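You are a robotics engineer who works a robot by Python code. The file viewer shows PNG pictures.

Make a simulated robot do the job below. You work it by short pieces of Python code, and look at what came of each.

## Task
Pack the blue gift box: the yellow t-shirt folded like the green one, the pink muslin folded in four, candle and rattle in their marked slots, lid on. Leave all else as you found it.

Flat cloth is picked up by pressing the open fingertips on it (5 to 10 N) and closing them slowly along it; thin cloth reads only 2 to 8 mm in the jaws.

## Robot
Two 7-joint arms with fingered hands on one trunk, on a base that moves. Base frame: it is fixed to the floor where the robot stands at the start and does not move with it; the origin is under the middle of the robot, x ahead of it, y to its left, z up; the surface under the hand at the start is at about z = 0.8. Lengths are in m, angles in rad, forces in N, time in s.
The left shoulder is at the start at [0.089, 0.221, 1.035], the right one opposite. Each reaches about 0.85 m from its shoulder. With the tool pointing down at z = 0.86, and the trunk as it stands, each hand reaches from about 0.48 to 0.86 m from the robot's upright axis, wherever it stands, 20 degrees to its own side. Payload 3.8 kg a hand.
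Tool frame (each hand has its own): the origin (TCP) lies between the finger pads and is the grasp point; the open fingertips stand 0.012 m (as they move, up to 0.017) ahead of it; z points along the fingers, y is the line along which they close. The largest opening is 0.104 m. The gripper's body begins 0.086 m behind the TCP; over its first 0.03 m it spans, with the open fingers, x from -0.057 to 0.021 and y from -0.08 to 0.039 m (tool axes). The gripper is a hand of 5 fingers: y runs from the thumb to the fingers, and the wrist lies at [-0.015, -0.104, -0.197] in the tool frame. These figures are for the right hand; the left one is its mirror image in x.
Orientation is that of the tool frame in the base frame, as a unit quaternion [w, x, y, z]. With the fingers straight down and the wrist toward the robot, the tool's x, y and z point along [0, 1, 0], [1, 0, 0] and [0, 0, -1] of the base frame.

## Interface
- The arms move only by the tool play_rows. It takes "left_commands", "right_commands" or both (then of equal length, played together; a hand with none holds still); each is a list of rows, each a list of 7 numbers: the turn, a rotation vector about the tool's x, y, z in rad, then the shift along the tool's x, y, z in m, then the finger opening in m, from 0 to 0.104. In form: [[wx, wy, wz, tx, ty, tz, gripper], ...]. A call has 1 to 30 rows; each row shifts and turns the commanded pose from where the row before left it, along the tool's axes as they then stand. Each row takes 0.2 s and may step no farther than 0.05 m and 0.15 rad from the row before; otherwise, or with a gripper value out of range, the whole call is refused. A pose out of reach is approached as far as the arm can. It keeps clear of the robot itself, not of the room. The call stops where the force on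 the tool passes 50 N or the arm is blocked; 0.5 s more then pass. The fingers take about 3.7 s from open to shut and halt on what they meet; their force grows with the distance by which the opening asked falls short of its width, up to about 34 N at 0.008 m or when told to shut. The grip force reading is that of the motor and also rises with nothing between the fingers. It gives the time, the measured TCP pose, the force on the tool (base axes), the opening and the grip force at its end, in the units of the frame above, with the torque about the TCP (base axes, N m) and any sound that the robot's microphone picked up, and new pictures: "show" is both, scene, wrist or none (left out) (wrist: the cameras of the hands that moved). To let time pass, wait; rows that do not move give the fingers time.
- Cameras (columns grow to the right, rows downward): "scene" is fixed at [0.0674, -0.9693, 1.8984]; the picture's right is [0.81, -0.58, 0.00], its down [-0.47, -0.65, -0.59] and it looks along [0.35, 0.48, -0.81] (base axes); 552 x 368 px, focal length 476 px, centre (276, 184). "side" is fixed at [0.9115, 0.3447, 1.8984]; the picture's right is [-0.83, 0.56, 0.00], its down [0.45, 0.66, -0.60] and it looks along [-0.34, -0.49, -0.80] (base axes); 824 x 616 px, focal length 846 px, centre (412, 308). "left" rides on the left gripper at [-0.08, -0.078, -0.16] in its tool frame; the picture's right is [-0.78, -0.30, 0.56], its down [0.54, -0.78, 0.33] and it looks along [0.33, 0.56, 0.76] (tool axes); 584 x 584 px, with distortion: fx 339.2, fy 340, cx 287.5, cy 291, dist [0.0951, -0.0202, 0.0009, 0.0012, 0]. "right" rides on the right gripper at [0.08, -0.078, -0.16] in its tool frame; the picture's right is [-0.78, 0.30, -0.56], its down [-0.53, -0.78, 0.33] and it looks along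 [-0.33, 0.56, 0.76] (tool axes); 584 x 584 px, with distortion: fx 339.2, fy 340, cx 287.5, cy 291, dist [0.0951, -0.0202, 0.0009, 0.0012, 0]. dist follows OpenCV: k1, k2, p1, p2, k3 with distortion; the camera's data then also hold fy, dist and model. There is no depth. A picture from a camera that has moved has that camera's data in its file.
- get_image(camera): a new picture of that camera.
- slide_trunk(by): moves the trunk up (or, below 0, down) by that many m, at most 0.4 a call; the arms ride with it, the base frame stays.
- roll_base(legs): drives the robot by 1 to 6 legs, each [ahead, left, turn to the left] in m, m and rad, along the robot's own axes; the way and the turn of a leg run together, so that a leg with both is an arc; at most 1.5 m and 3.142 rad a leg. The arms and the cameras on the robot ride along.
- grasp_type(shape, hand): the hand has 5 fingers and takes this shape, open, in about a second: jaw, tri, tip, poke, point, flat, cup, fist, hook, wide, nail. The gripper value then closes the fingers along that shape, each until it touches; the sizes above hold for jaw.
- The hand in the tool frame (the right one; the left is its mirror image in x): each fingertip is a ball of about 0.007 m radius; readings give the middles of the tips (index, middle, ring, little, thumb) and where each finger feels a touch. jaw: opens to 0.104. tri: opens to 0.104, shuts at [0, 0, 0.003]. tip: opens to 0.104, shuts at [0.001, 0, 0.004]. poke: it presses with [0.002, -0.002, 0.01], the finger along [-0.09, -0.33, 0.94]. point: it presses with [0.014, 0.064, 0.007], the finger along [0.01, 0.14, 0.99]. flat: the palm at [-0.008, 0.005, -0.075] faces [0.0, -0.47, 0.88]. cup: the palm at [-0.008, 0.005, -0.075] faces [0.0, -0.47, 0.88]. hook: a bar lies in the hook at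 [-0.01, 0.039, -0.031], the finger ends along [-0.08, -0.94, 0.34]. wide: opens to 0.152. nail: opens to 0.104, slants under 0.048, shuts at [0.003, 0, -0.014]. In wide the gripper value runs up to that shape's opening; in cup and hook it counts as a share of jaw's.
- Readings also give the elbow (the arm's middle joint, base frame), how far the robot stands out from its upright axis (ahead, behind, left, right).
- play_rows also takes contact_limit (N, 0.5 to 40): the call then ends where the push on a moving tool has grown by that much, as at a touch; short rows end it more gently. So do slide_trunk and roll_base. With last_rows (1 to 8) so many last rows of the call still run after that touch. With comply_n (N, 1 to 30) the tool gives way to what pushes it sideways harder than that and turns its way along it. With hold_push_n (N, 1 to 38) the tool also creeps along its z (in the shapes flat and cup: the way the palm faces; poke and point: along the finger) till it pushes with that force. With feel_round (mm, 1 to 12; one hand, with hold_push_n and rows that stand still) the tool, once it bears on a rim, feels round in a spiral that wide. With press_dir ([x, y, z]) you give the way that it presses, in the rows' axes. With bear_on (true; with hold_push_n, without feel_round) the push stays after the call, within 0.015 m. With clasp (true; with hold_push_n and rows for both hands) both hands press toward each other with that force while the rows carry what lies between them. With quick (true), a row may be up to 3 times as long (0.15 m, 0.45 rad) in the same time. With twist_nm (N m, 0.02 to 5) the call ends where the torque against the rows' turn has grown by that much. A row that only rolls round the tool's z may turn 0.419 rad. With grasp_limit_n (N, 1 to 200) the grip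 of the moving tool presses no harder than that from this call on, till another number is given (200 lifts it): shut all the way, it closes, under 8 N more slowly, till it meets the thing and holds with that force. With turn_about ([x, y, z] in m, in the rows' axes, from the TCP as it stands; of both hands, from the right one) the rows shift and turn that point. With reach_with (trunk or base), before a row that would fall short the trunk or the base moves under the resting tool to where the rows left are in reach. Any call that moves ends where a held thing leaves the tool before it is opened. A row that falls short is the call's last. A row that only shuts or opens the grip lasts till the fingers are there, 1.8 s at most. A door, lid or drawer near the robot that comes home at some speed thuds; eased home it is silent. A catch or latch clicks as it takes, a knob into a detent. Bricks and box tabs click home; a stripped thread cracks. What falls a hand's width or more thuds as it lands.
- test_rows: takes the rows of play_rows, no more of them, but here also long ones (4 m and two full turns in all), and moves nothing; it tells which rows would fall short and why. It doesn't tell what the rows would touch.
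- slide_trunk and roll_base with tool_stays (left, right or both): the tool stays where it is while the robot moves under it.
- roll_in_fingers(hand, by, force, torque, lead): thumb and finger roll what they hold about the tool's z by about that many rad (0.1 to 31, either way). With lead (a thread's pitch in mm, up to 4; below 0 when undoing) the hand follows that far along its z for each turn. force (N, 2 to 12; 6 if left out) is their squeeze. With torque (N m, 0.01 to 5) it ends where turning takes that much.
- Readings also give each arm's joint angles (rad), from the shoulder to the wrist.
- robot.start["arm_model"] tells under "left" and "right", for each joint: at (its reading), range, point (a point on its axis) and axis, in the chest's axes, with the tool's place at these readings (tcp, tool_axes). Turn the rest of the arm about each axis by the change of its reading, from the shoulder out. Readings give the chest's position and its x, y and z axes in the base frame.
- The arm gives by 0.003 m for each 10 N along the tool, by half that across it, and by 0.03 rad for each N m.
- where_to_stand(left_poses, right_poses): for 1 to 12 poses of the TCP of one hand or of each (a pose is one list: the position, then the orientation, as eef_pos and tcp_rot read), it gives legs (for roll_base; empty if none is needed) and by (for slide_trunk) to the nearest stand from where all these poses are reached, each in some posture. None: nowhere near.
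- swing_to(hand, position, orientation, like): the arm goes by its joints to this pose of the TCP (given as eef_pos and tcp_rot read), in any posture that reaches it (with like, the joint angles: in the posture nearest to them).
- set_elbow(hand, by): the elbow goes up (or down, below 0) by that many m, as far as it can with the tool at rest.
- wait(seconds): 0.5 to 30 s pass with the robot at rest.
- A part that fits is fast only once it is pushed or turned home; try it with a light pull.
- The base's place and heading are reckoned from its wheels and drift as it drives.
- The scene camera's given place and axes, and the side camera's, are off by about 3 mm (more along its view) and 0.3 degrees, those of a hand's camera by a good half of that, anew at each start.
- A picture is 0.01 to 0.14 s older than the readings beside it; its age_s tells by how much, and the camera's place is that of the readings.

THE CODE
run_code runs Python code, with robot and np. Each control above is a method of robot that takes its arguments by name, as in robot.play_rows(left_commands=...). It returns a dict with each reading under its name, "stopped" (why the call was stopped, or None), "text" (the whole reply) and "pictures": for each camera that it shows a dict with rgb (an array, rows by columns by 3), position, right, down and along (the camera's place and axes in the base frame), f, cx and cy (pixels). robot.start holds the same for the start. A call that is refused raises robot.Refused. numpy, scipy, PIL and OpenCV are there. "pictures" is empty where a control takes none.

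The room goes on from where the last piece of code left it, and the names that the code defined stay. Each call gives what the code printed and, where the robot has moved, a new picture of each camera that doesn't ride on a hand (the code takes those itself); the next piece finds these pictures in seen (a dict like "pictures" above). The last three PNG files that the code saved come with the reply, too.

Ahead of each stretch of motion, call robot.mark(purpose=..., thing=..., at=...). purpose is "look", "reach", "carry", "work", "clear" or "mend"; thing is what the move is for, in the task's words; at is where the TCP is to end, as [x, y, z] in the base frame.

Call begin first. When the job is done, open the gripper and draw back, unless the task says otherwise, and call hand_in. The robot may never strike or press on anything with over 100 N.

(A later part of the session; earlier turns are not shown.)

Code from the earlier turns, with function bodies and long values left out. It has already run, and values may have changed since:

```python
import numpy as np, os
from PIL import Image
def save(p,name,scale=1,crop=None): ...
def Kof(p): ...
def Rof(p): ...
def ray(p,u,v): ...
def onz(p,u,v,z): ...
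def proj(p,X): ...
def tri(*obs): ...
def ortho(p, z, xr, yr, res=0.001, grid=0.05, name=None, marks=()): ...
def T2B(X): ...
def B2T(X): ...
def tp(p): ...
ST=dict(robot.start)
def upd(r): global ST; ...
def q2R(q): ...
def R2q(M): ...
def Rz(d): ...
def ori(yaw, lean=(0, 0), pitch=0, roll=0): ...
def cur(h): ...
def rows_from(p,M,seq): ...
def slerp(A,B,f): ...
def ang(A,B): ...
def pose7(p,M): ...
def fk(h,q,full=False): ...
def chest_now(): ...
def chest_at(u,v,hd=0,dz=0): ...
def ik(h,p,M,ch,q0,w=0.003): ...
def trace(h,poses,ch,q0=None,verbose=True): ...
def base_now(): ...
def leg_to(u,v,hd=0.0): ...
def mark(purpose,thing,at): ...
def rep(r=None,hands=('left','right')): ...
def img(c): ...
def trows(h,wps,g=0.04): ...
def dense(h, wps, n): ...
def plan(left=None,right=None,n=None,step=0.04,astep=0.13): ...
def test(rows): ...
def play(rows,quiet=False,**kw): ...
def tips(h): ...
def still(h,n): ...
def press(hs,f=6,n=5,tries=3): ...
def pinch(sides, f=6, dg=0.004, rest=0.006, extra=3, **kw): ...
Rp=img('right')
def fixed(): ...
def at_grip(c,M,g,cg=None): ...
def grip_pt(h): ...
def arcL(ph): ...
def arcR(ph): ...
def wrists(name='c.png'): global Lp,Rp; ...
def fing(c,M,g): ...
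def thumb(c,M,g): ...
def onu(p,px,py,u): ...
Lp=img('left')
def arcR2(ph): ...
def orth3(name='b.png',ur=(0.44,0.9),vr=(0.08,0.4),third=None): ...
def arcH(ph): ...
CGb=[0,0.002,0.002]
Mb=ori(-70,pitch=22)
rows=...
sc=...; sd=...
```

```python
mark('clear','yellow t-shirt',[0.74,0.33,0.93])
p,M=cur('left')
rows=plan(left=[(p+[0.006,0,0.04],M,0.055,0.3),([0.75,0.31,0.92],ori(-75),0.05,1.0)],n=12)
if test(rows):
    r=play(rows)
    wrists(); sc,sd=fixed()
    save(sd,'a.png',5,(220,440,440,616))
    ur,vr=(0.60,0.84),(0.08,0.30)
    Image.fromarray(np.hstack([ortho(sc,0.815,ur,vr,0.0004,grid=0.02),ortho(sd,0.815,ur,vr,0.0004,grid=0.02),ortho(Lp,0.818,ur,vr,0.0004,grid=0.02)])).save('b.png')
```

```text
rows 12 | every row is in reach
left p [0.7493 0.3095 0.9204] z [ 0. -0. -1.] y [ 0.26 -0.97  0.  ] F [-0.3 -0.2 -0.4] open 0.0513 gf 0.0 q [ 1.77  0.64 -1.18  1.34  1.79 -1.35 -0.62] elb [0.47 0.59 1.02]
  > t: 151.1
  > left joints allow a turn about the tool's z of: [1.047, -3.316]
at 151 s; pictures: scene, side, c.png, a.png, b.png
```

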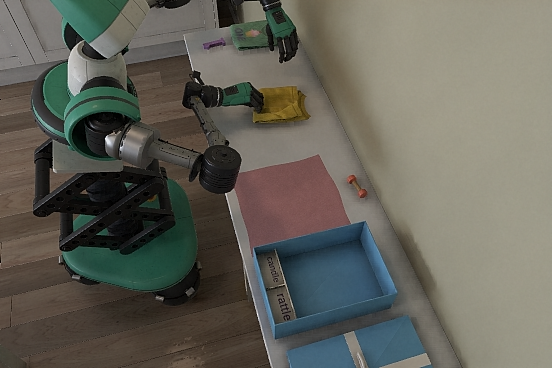

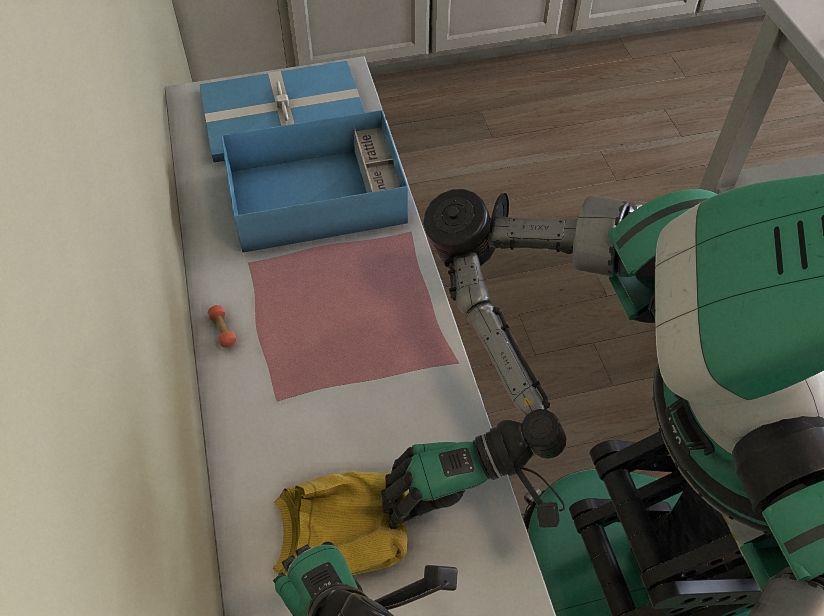

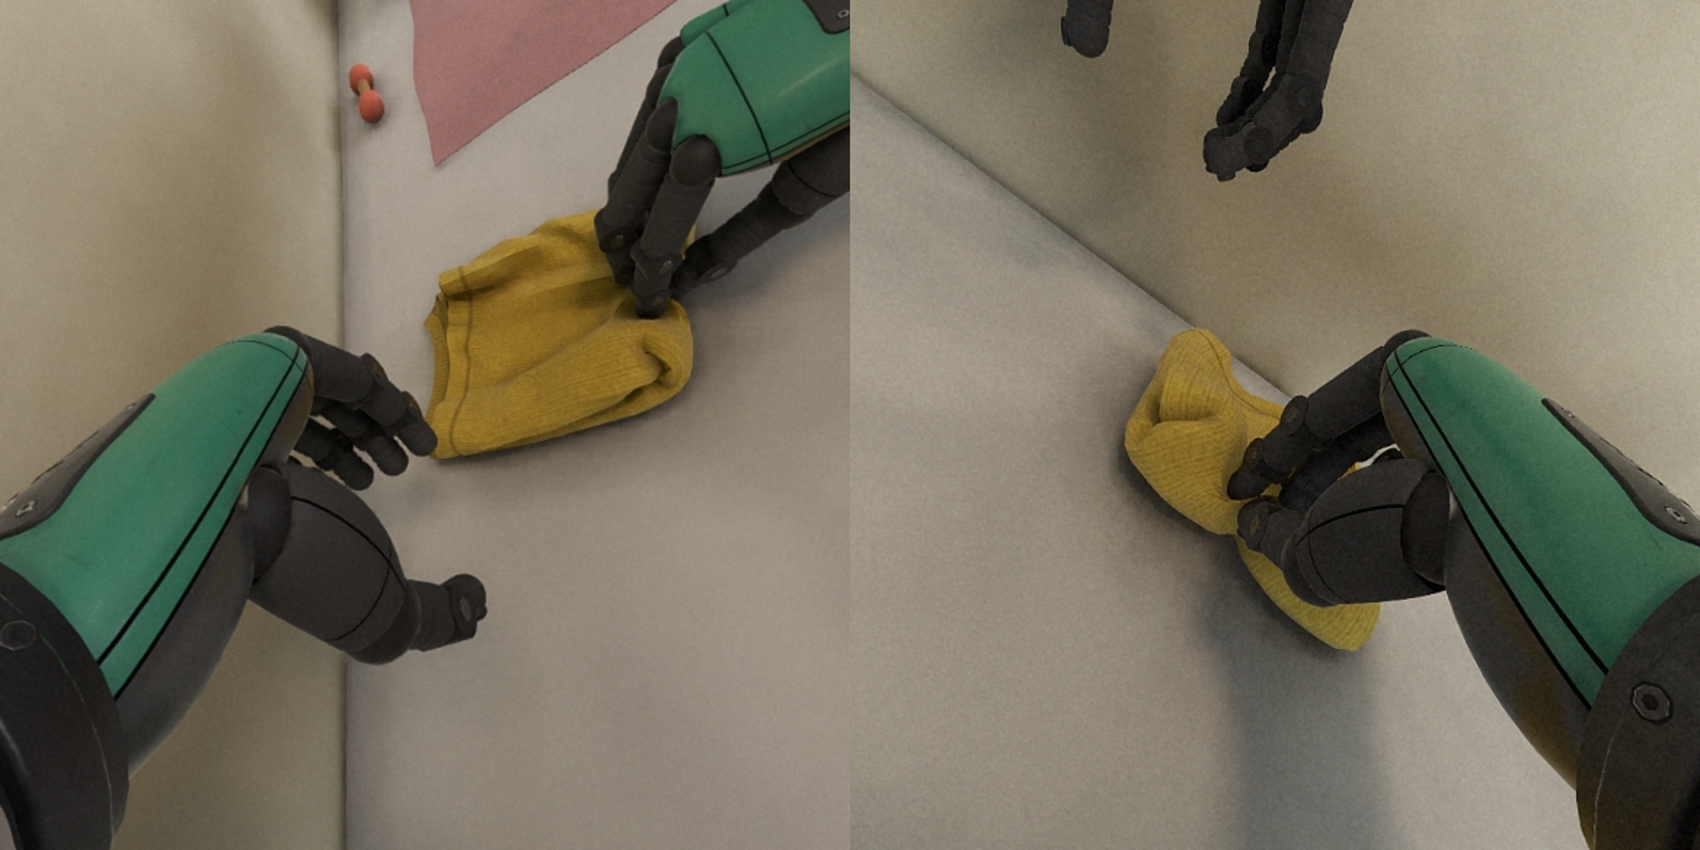

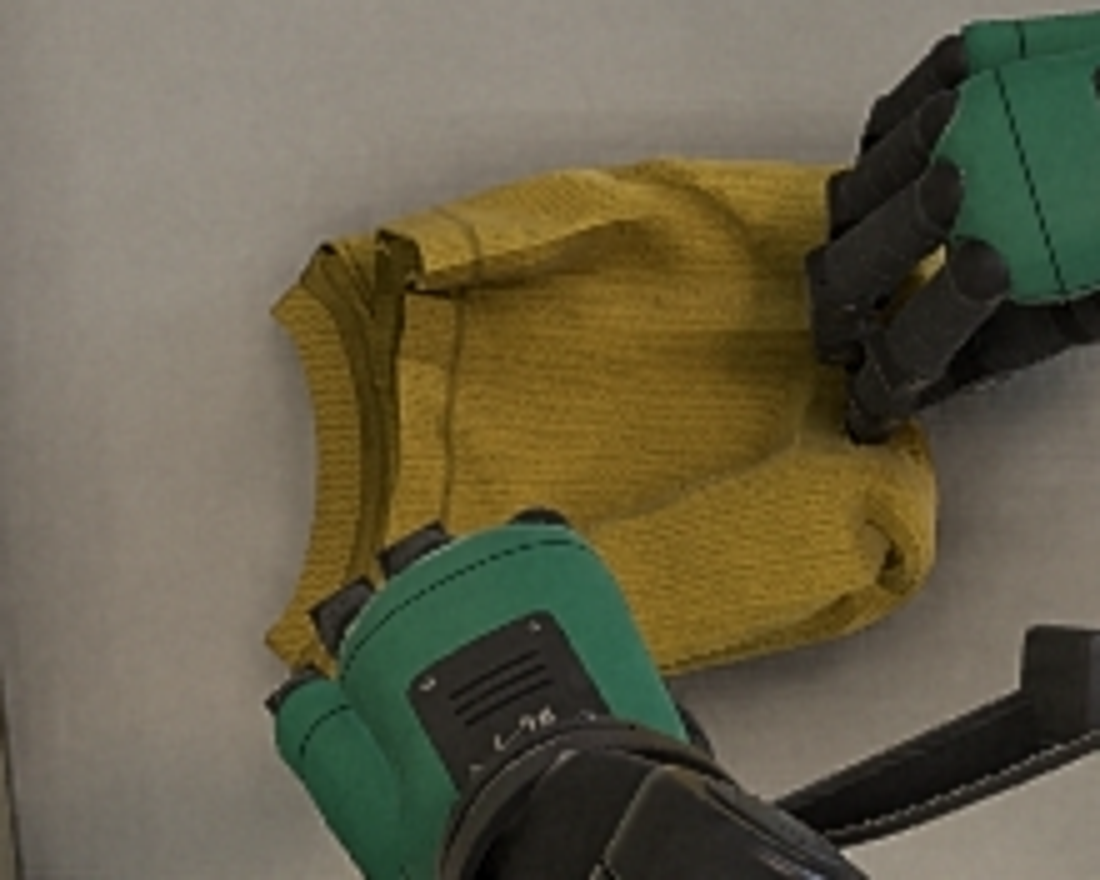

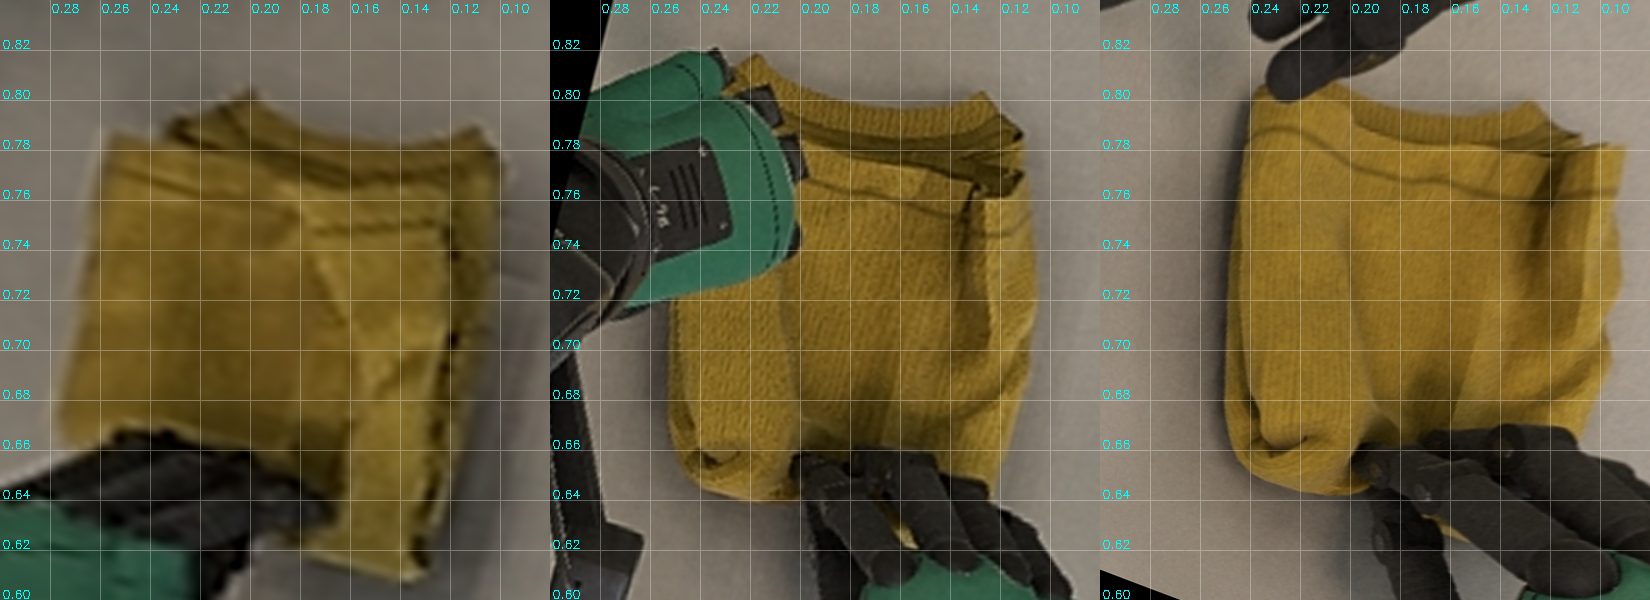

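```python
mark('carry','yellow t-shirt',[0.70,-0.44,0.84])
rows=plan(right=[at_grip([0.660,0.188,0.865],ori(-3,pitch=30),0.0,CGb),at_grip([0.690,0.184,0.92],ori(-3,pitch=18),0.0,CGb),at_grip([0.715,0.180,0.985],ori(0,pitch=6),0.0,CGb)],
          left=[([0.72,0.42,0.93],ori(-75),0.05,0.6),([0.70,0.44,0.93],ori(-75),0.05,1.0)],n=16)
if test(rows):
    r=play(rows)
    wrists(); sc,sd=fixed()
    save(sc,'a.png',8,(200,20,340,135)); save(sd,'b.png',4,(220,380,480,616))
```

```text
rows 16 | every row is in reach
left p [0.7    0.4397 0.93  ] z [ 0.    0.01 -1.  ] y [ 0.26 -0.97 -0.  ] F [ 0.  -0.3 -0.5] open 0.0513 gf 0.2 q [ 1.7   1.   -1.09  1.54  1.92 -1.45 -0.74] elb [0.4  0.67 1.02]
right p [0.7121 0.1795 0.9869] z [ 0.11  0.01 -0.99] y [0.99 0.   0.11] F [-0.1 -0.   0.1] open 0.0 gf 24.8 q [ 1.91  0.52 -1.23  1.82  0.98 -1.66  1.16] elb [ 0.48 -0.13  1.06]
  > t: 154.9
  > left joints allow a turn about the tool's z of: [1.571, -3.84]
  > right joints allow a turn about the tool's z of: [2.094, -2.443]
at 156 s; pictures: scene, side, c.png, a.png, b.png
```

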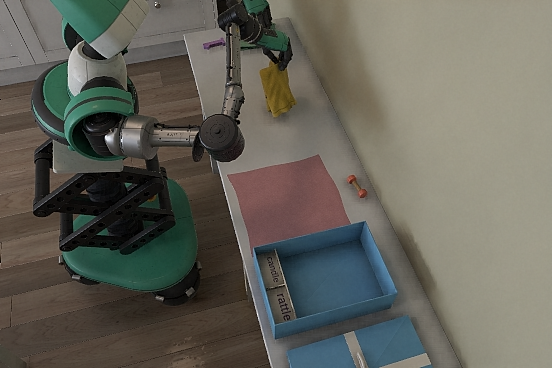

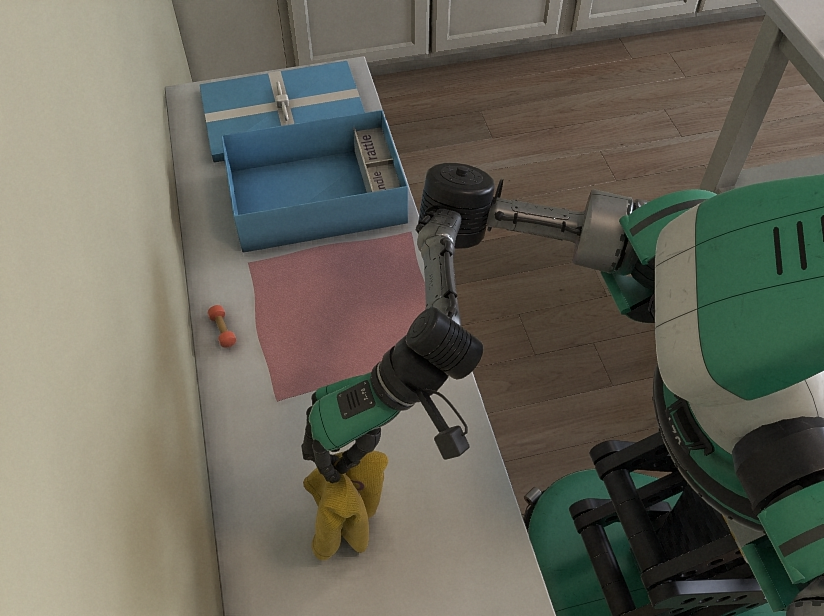

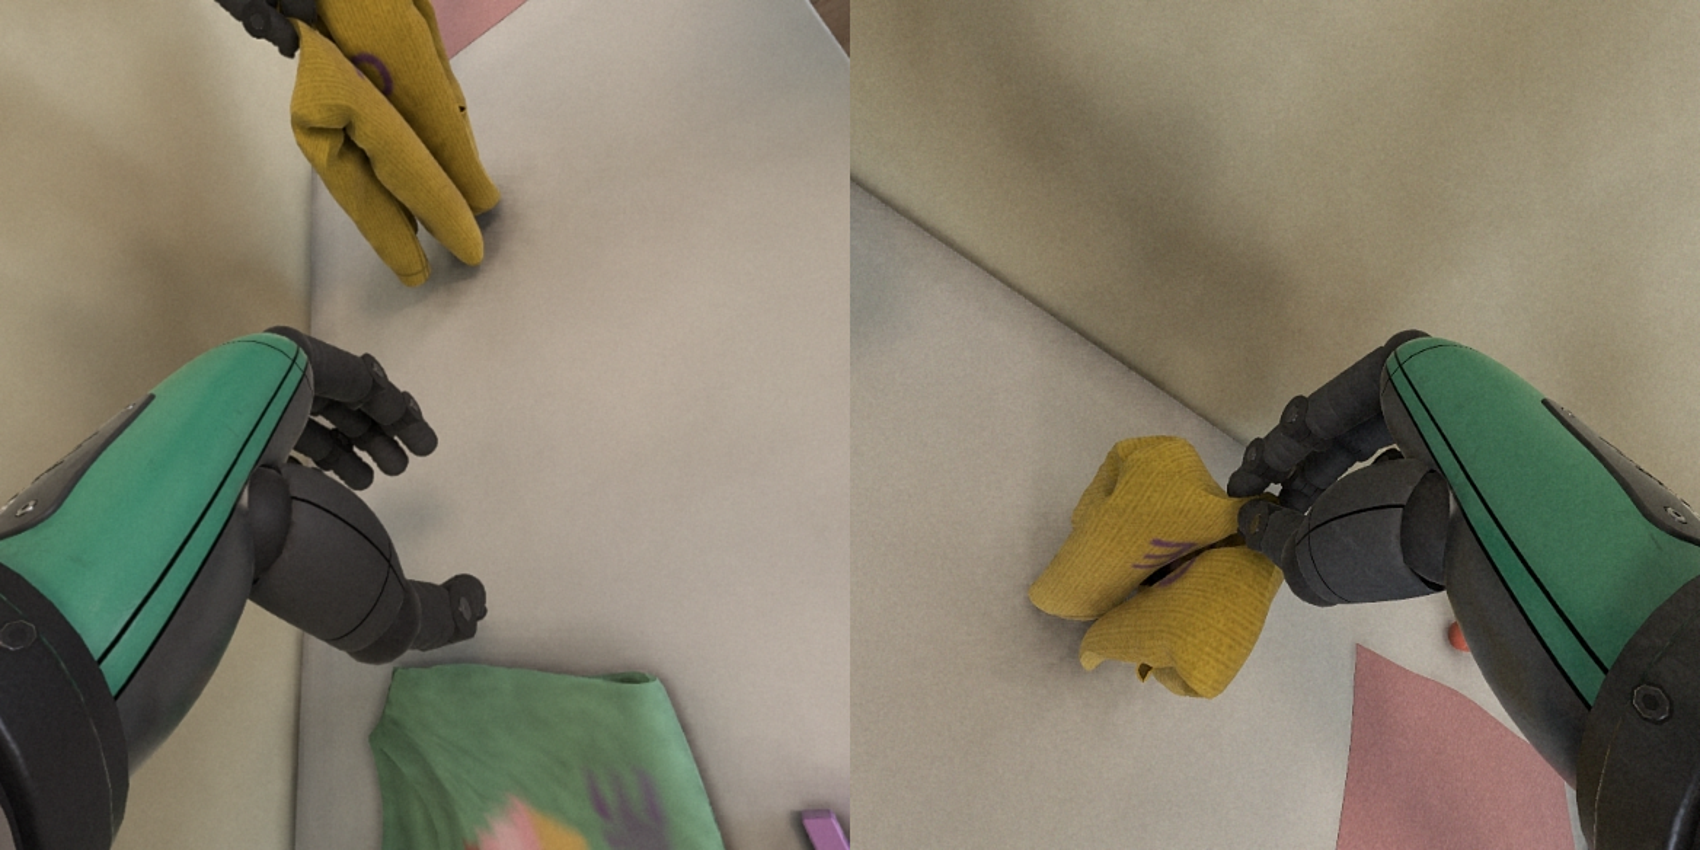

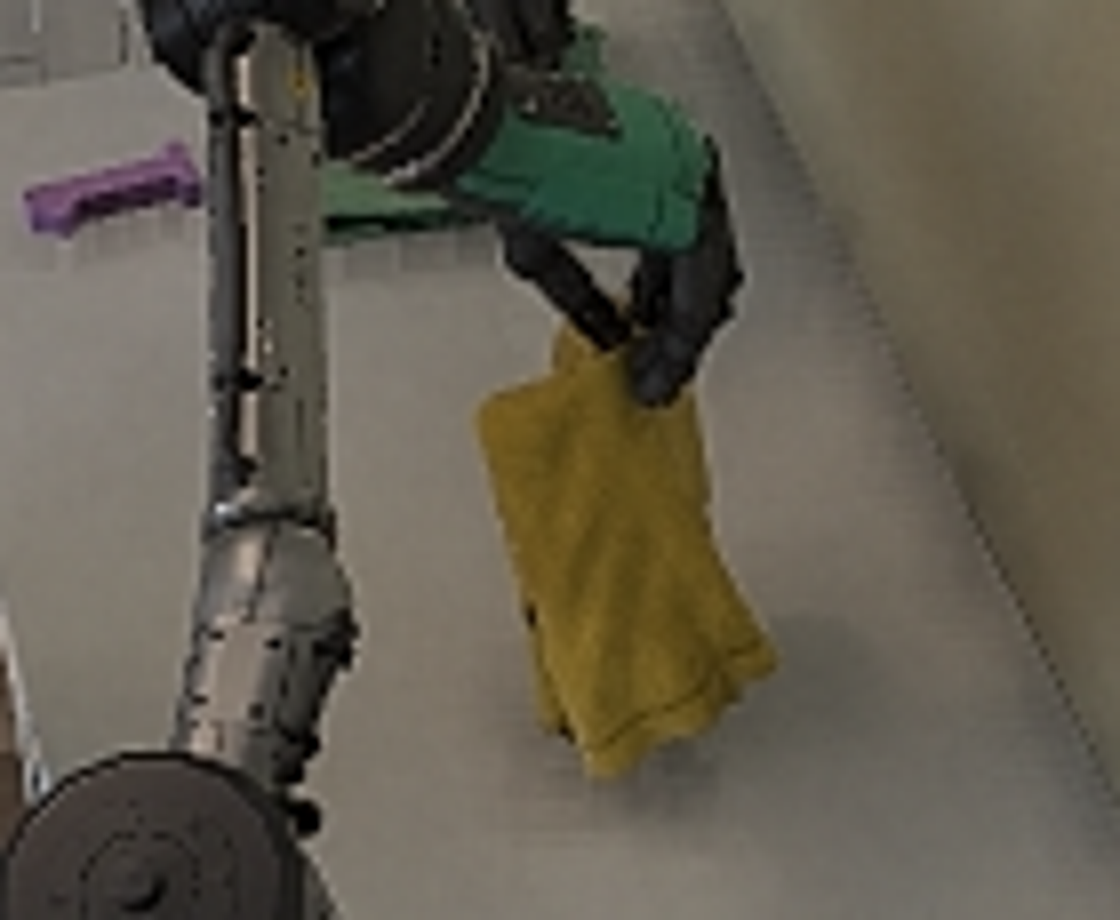

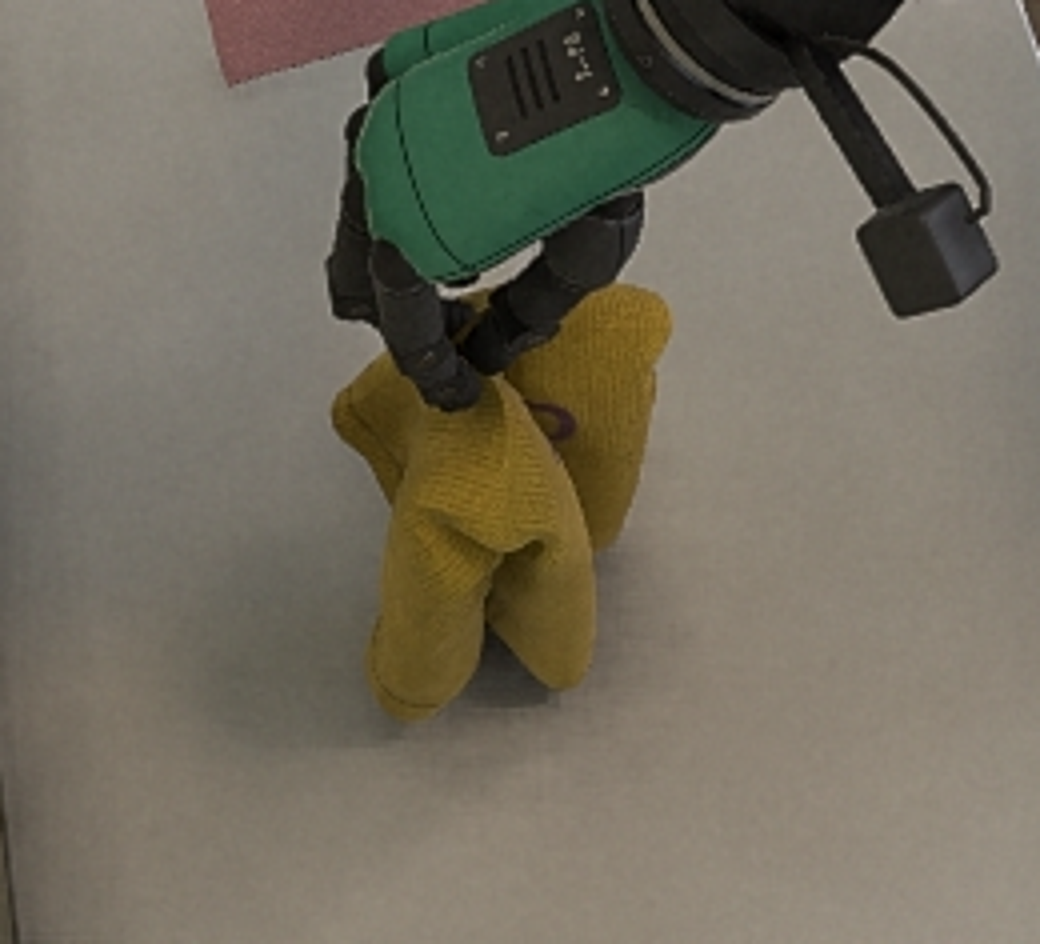

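```python
mark('mend','yellow t-shirt',[0.765,0.185,0.835])
rows=plan(right=[(*at_grip([0.655,0.183,0.995],ori(0,pitch=4),0.0,CGb),0.16),(*at_grip([0.610,0.185,0.985],ori(0,pitch=0),0.0,CGb),0.34),(*at_grip([0.635,0.185,0.950],ori(0,pitch=-6),0.0,CGb),0.52),
                 (*at_grip([0.700,0.185,0.895],ori(0,pitch=-16),0.0,CGb),0.76),(*at_grip([0.760,0.185,0.845],ori(0,pitch=-26),0.0,CGb),1.0)],n=24)
if test(rows):
    r=play(rows)
    wrists(); sc,sd=fixed()
    save(sc,'a.png',8,(200,20,340,135)); save(sd,'b.png',4,(220,380,480,616))
```

```text
rows 24 | every row is in reach
right p [0.7587 0.1843 0.8471] z [-0.44 -0.   -0.9 ] y [ 0.9   0.   -0.44] F [0.1 0.1 0.9] open 0.0 gf 24.9 q [ 1.82  0.24 -1.39  1.07  1.32 -1.58  0.8 ] elb [ 0.51 -0.05  1.03]
  > t: 161.7
  > right joints allow a turn about the tool's z of: [0.873, -1.222]
at 162 s; pictures: scene, side, c.png, a.png, b.png
```

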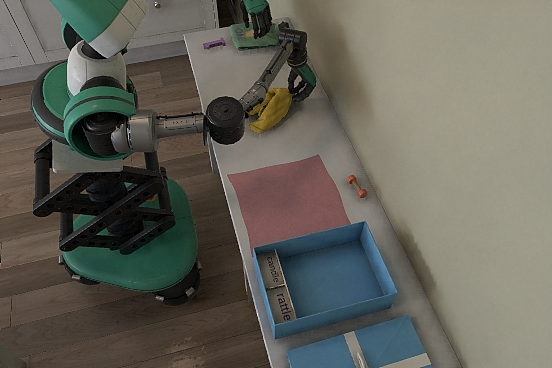

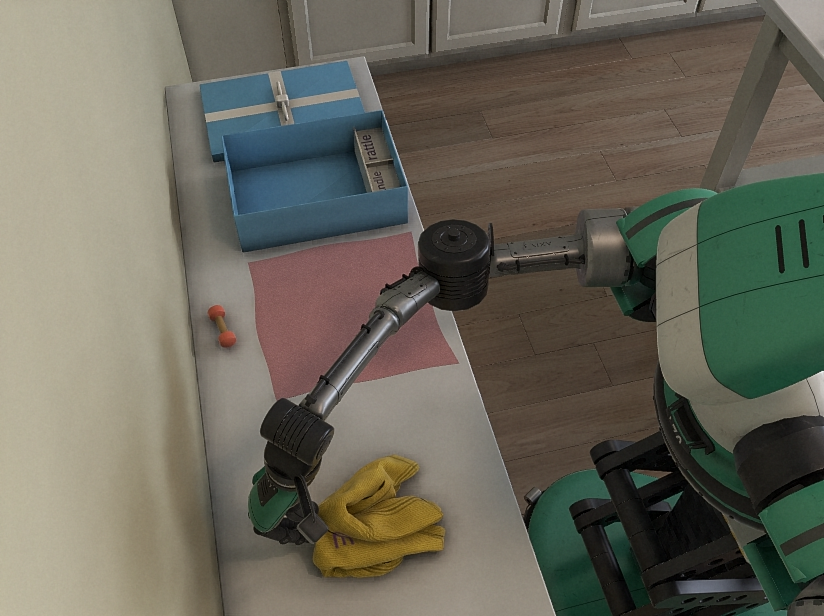

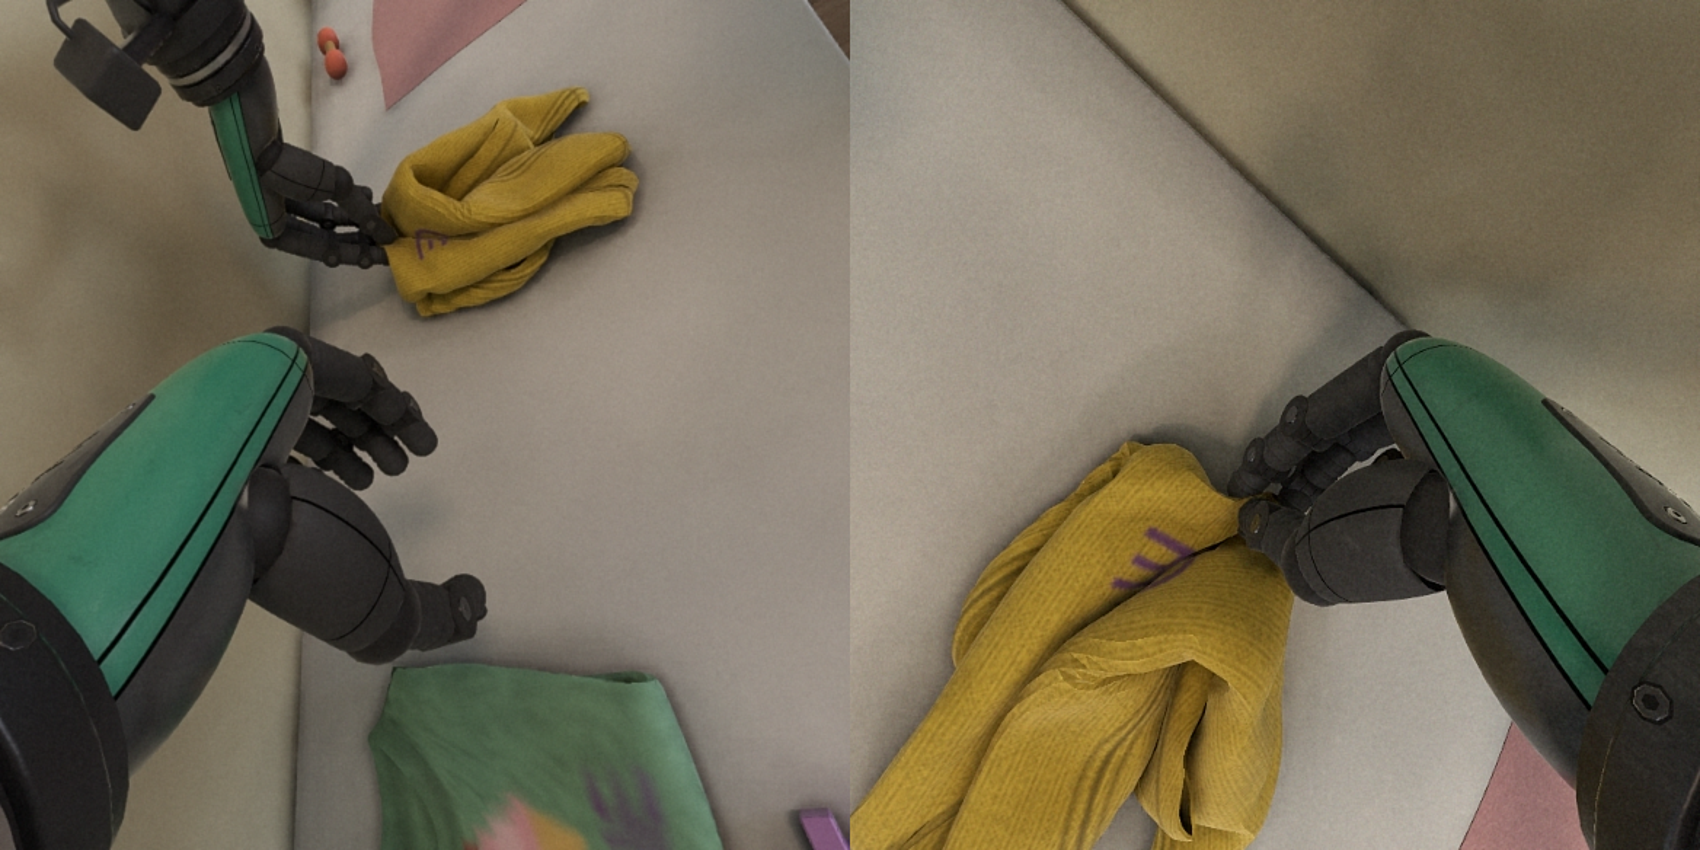

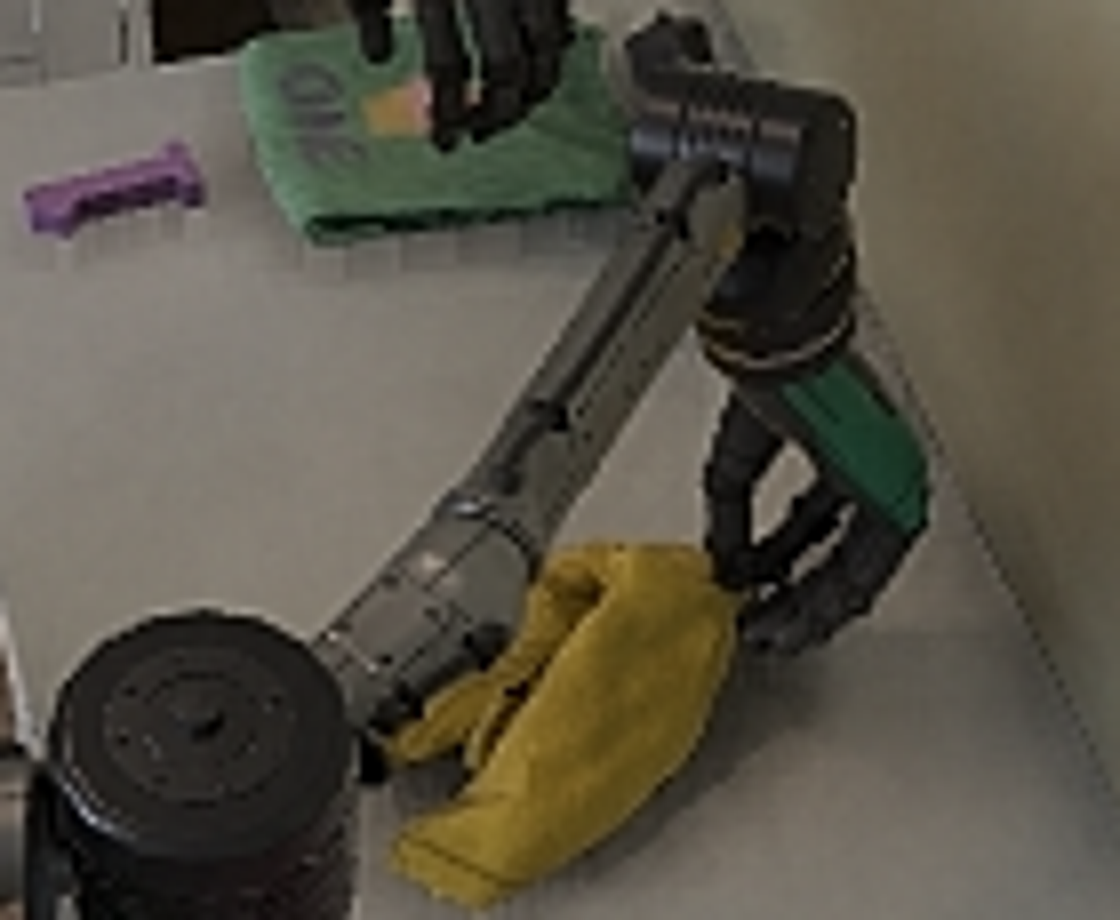

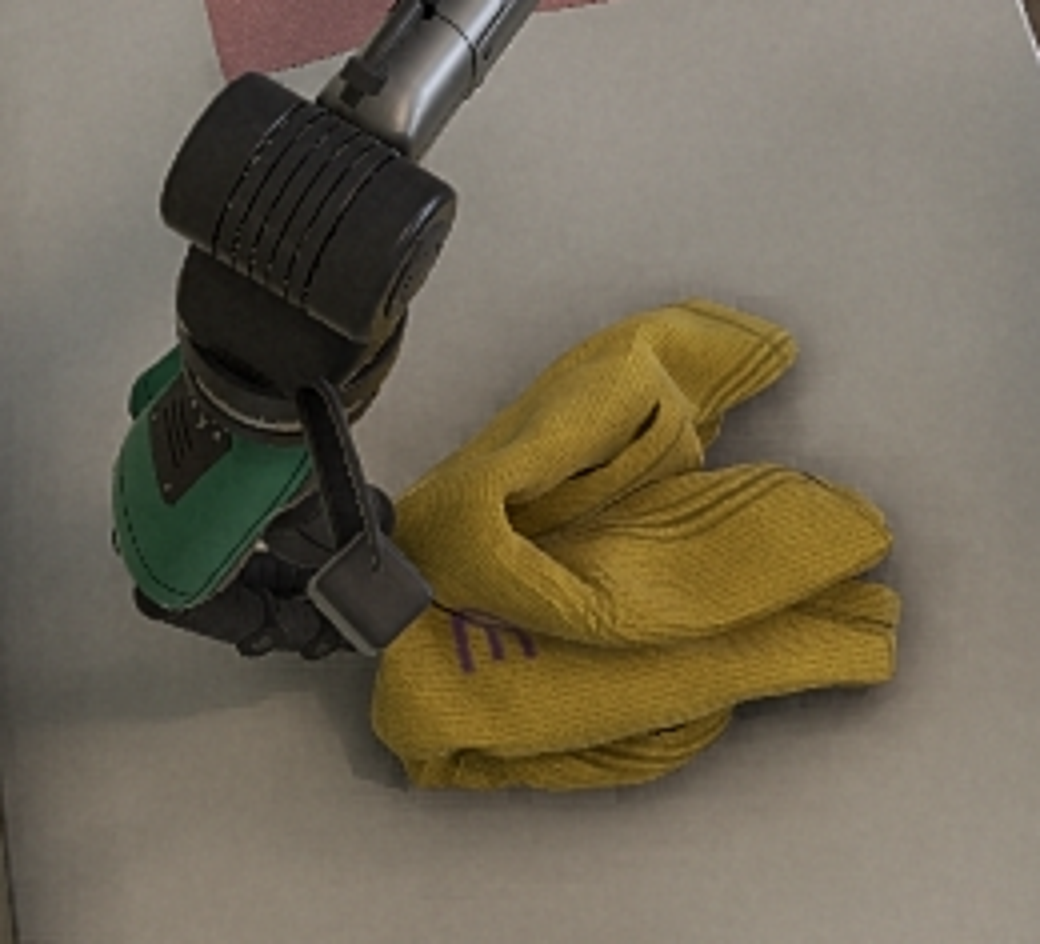

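```python
mark('mend','yellow t-shirt',[0.77,0.13,0.91])
rows=plan(right=[at_grip([0.768,0.183,0.828],ori(0,(0,-10),pitch=-22),0.0,CGb)],n=4)
r=play(rows,quiet=True); th=tips('right')[4]
rows=plan(right=[(*thumb(th+[0.004,0,0.001],ori(0,(0,-10),pitch=-14),0.024),0.4),(*thumb(th+[0.018,0,0.012],ori(0,(0,-8),pitch=-8),0.028),0.6),(*thumb([0.765,0.15,0.905],ori(25,pitch=0),0.04),1.0)],n=15)
if test(rows):
    r=play(rows)
    wrists(); sc,sd=fixed()
    save(sc,'a.png',10,(220,55,330,145)); save(sd,'b.png',5,(240,420,470,616))
```

```text
rows 15 | every row is in reach
right p [0.7904 0.1614 0.9074] z [ 0.01  0.   -1.  ] y [0.91 0.42 0.01] F [ 0.6 -0.5  0.6] open 0.0406 gf 0.0 q [ 1.82  0.54 -1.32  1.47  1.21 -1.22  0.49] elb [ 0.48 -0.13  1.03]
  > t: 166.5
  > right joints allow a turn about the tool's z of: [1.92, -1.396]
at 167 s; pictures: scene, side, c.png, a.png, b.png
```

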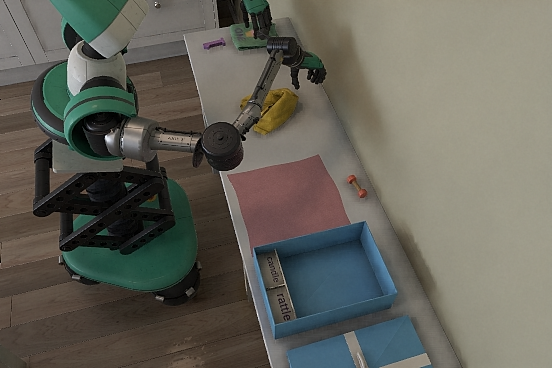

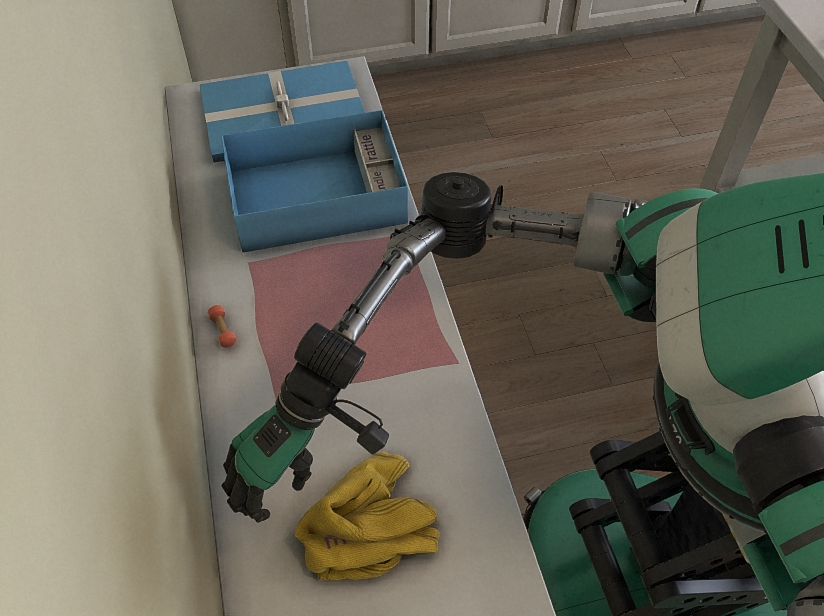

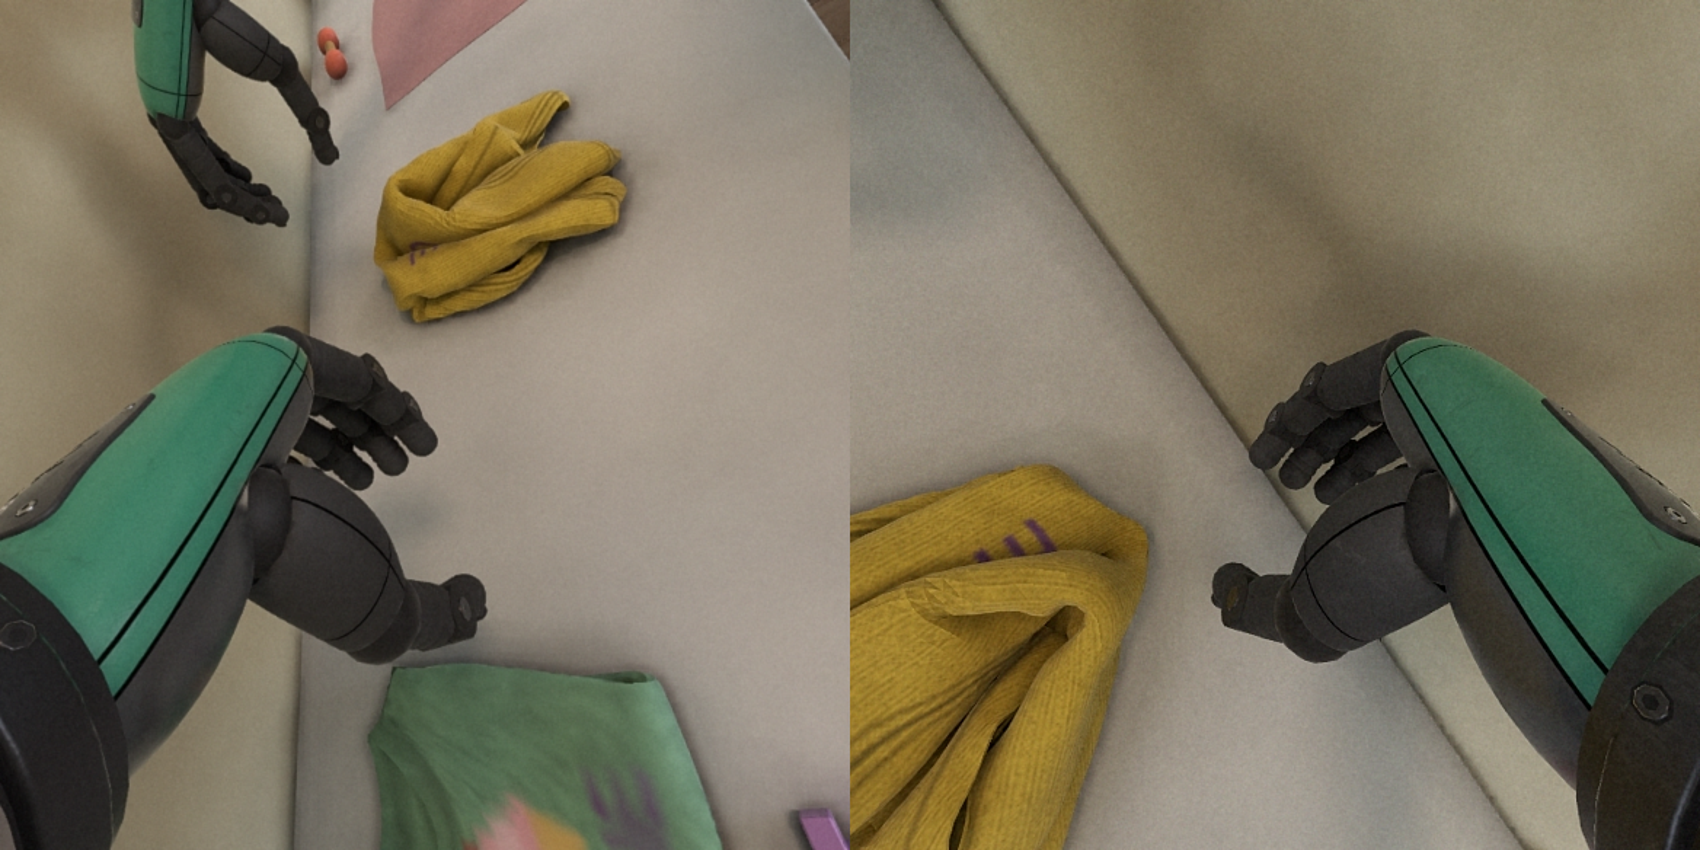

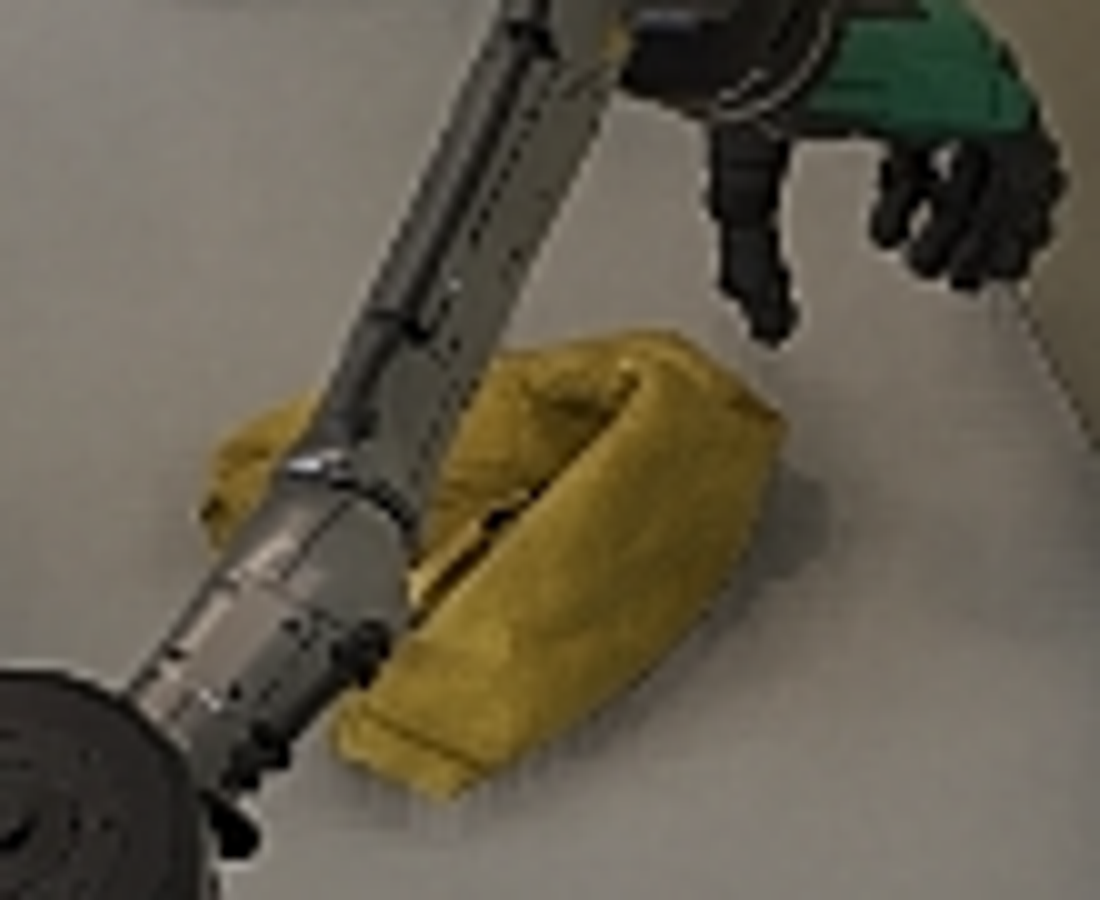

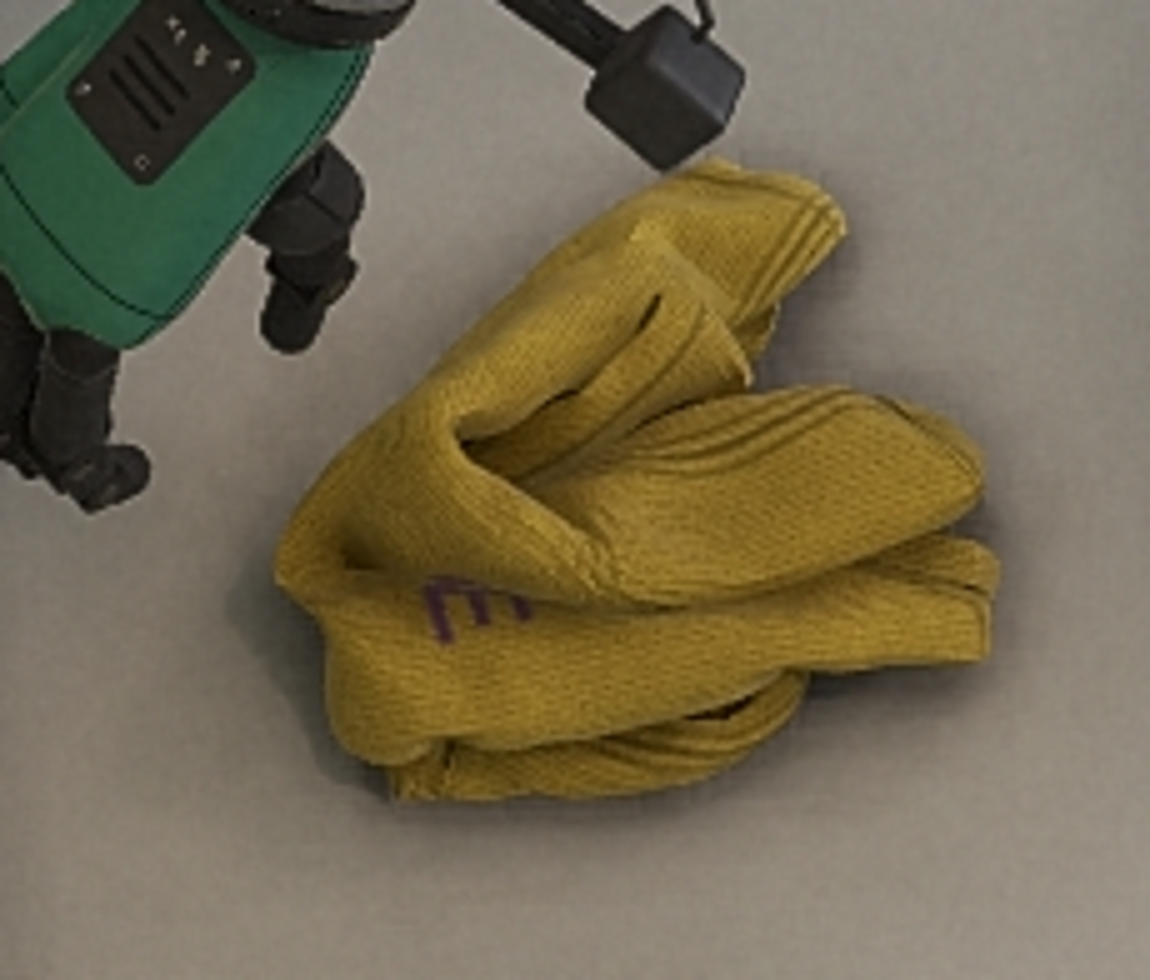

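```python
k=850/584
def S5(x,y): return (sd,240+x/5,420+y/5)
def L_(x,y): return (Lp,x/k,y/k)
def R_(x,y): return (Rp,(x-850)/k,y/k)
print('arch apex',tri(S5(457,435),L_(401,183),R_(1078,612)))
print('spine end',tri(S5(278,578),L_(376,262),R_(1146,527)))
print('crease',tri(S5(600,585),L_(455,226),R_(915,597)))
print('E',tri(S5(445,640),L_(413,262),R_(1033,522)))
print('sleeve tip',tri(S5(748,380),L_(535,147)))
ur,vr=(0.55,0.80),(0.06,0.30)
Image.fromarray(np.hstack([ortho(sd,0.82,ur,vr,0.0004,grid=0.02),ortho(Lp,0.82,ur,vr,0.0004,grid=0.02),ortho(Rp,0.82,ur,vr,0.0004,grid=0.02)])).save('b.png')
save(Lp,'a.png',6,(245,50,445,235))
```

```text
arch apex (array([0.7285, 0.1768, 0.8747]), [0.0034, 0.0017, 0.0021])
spine end (array([0.7834, 0.183 , 0.8319]), [0.0058, 0.0022, 0.0046])
crease (array([0.7011, 0.2138, 0.8481]), [0.0038, 0.0022, 0.0028])
E (array([0.7438, 0.2139, 0.839 ]), [0.0049, 0.0023, 0.0033])
sleeve tip (array([0.6451, 0.1615, 0.8273]), [0.0043, 0.0043])
at 167 s; pictures: b.png, a.png
```

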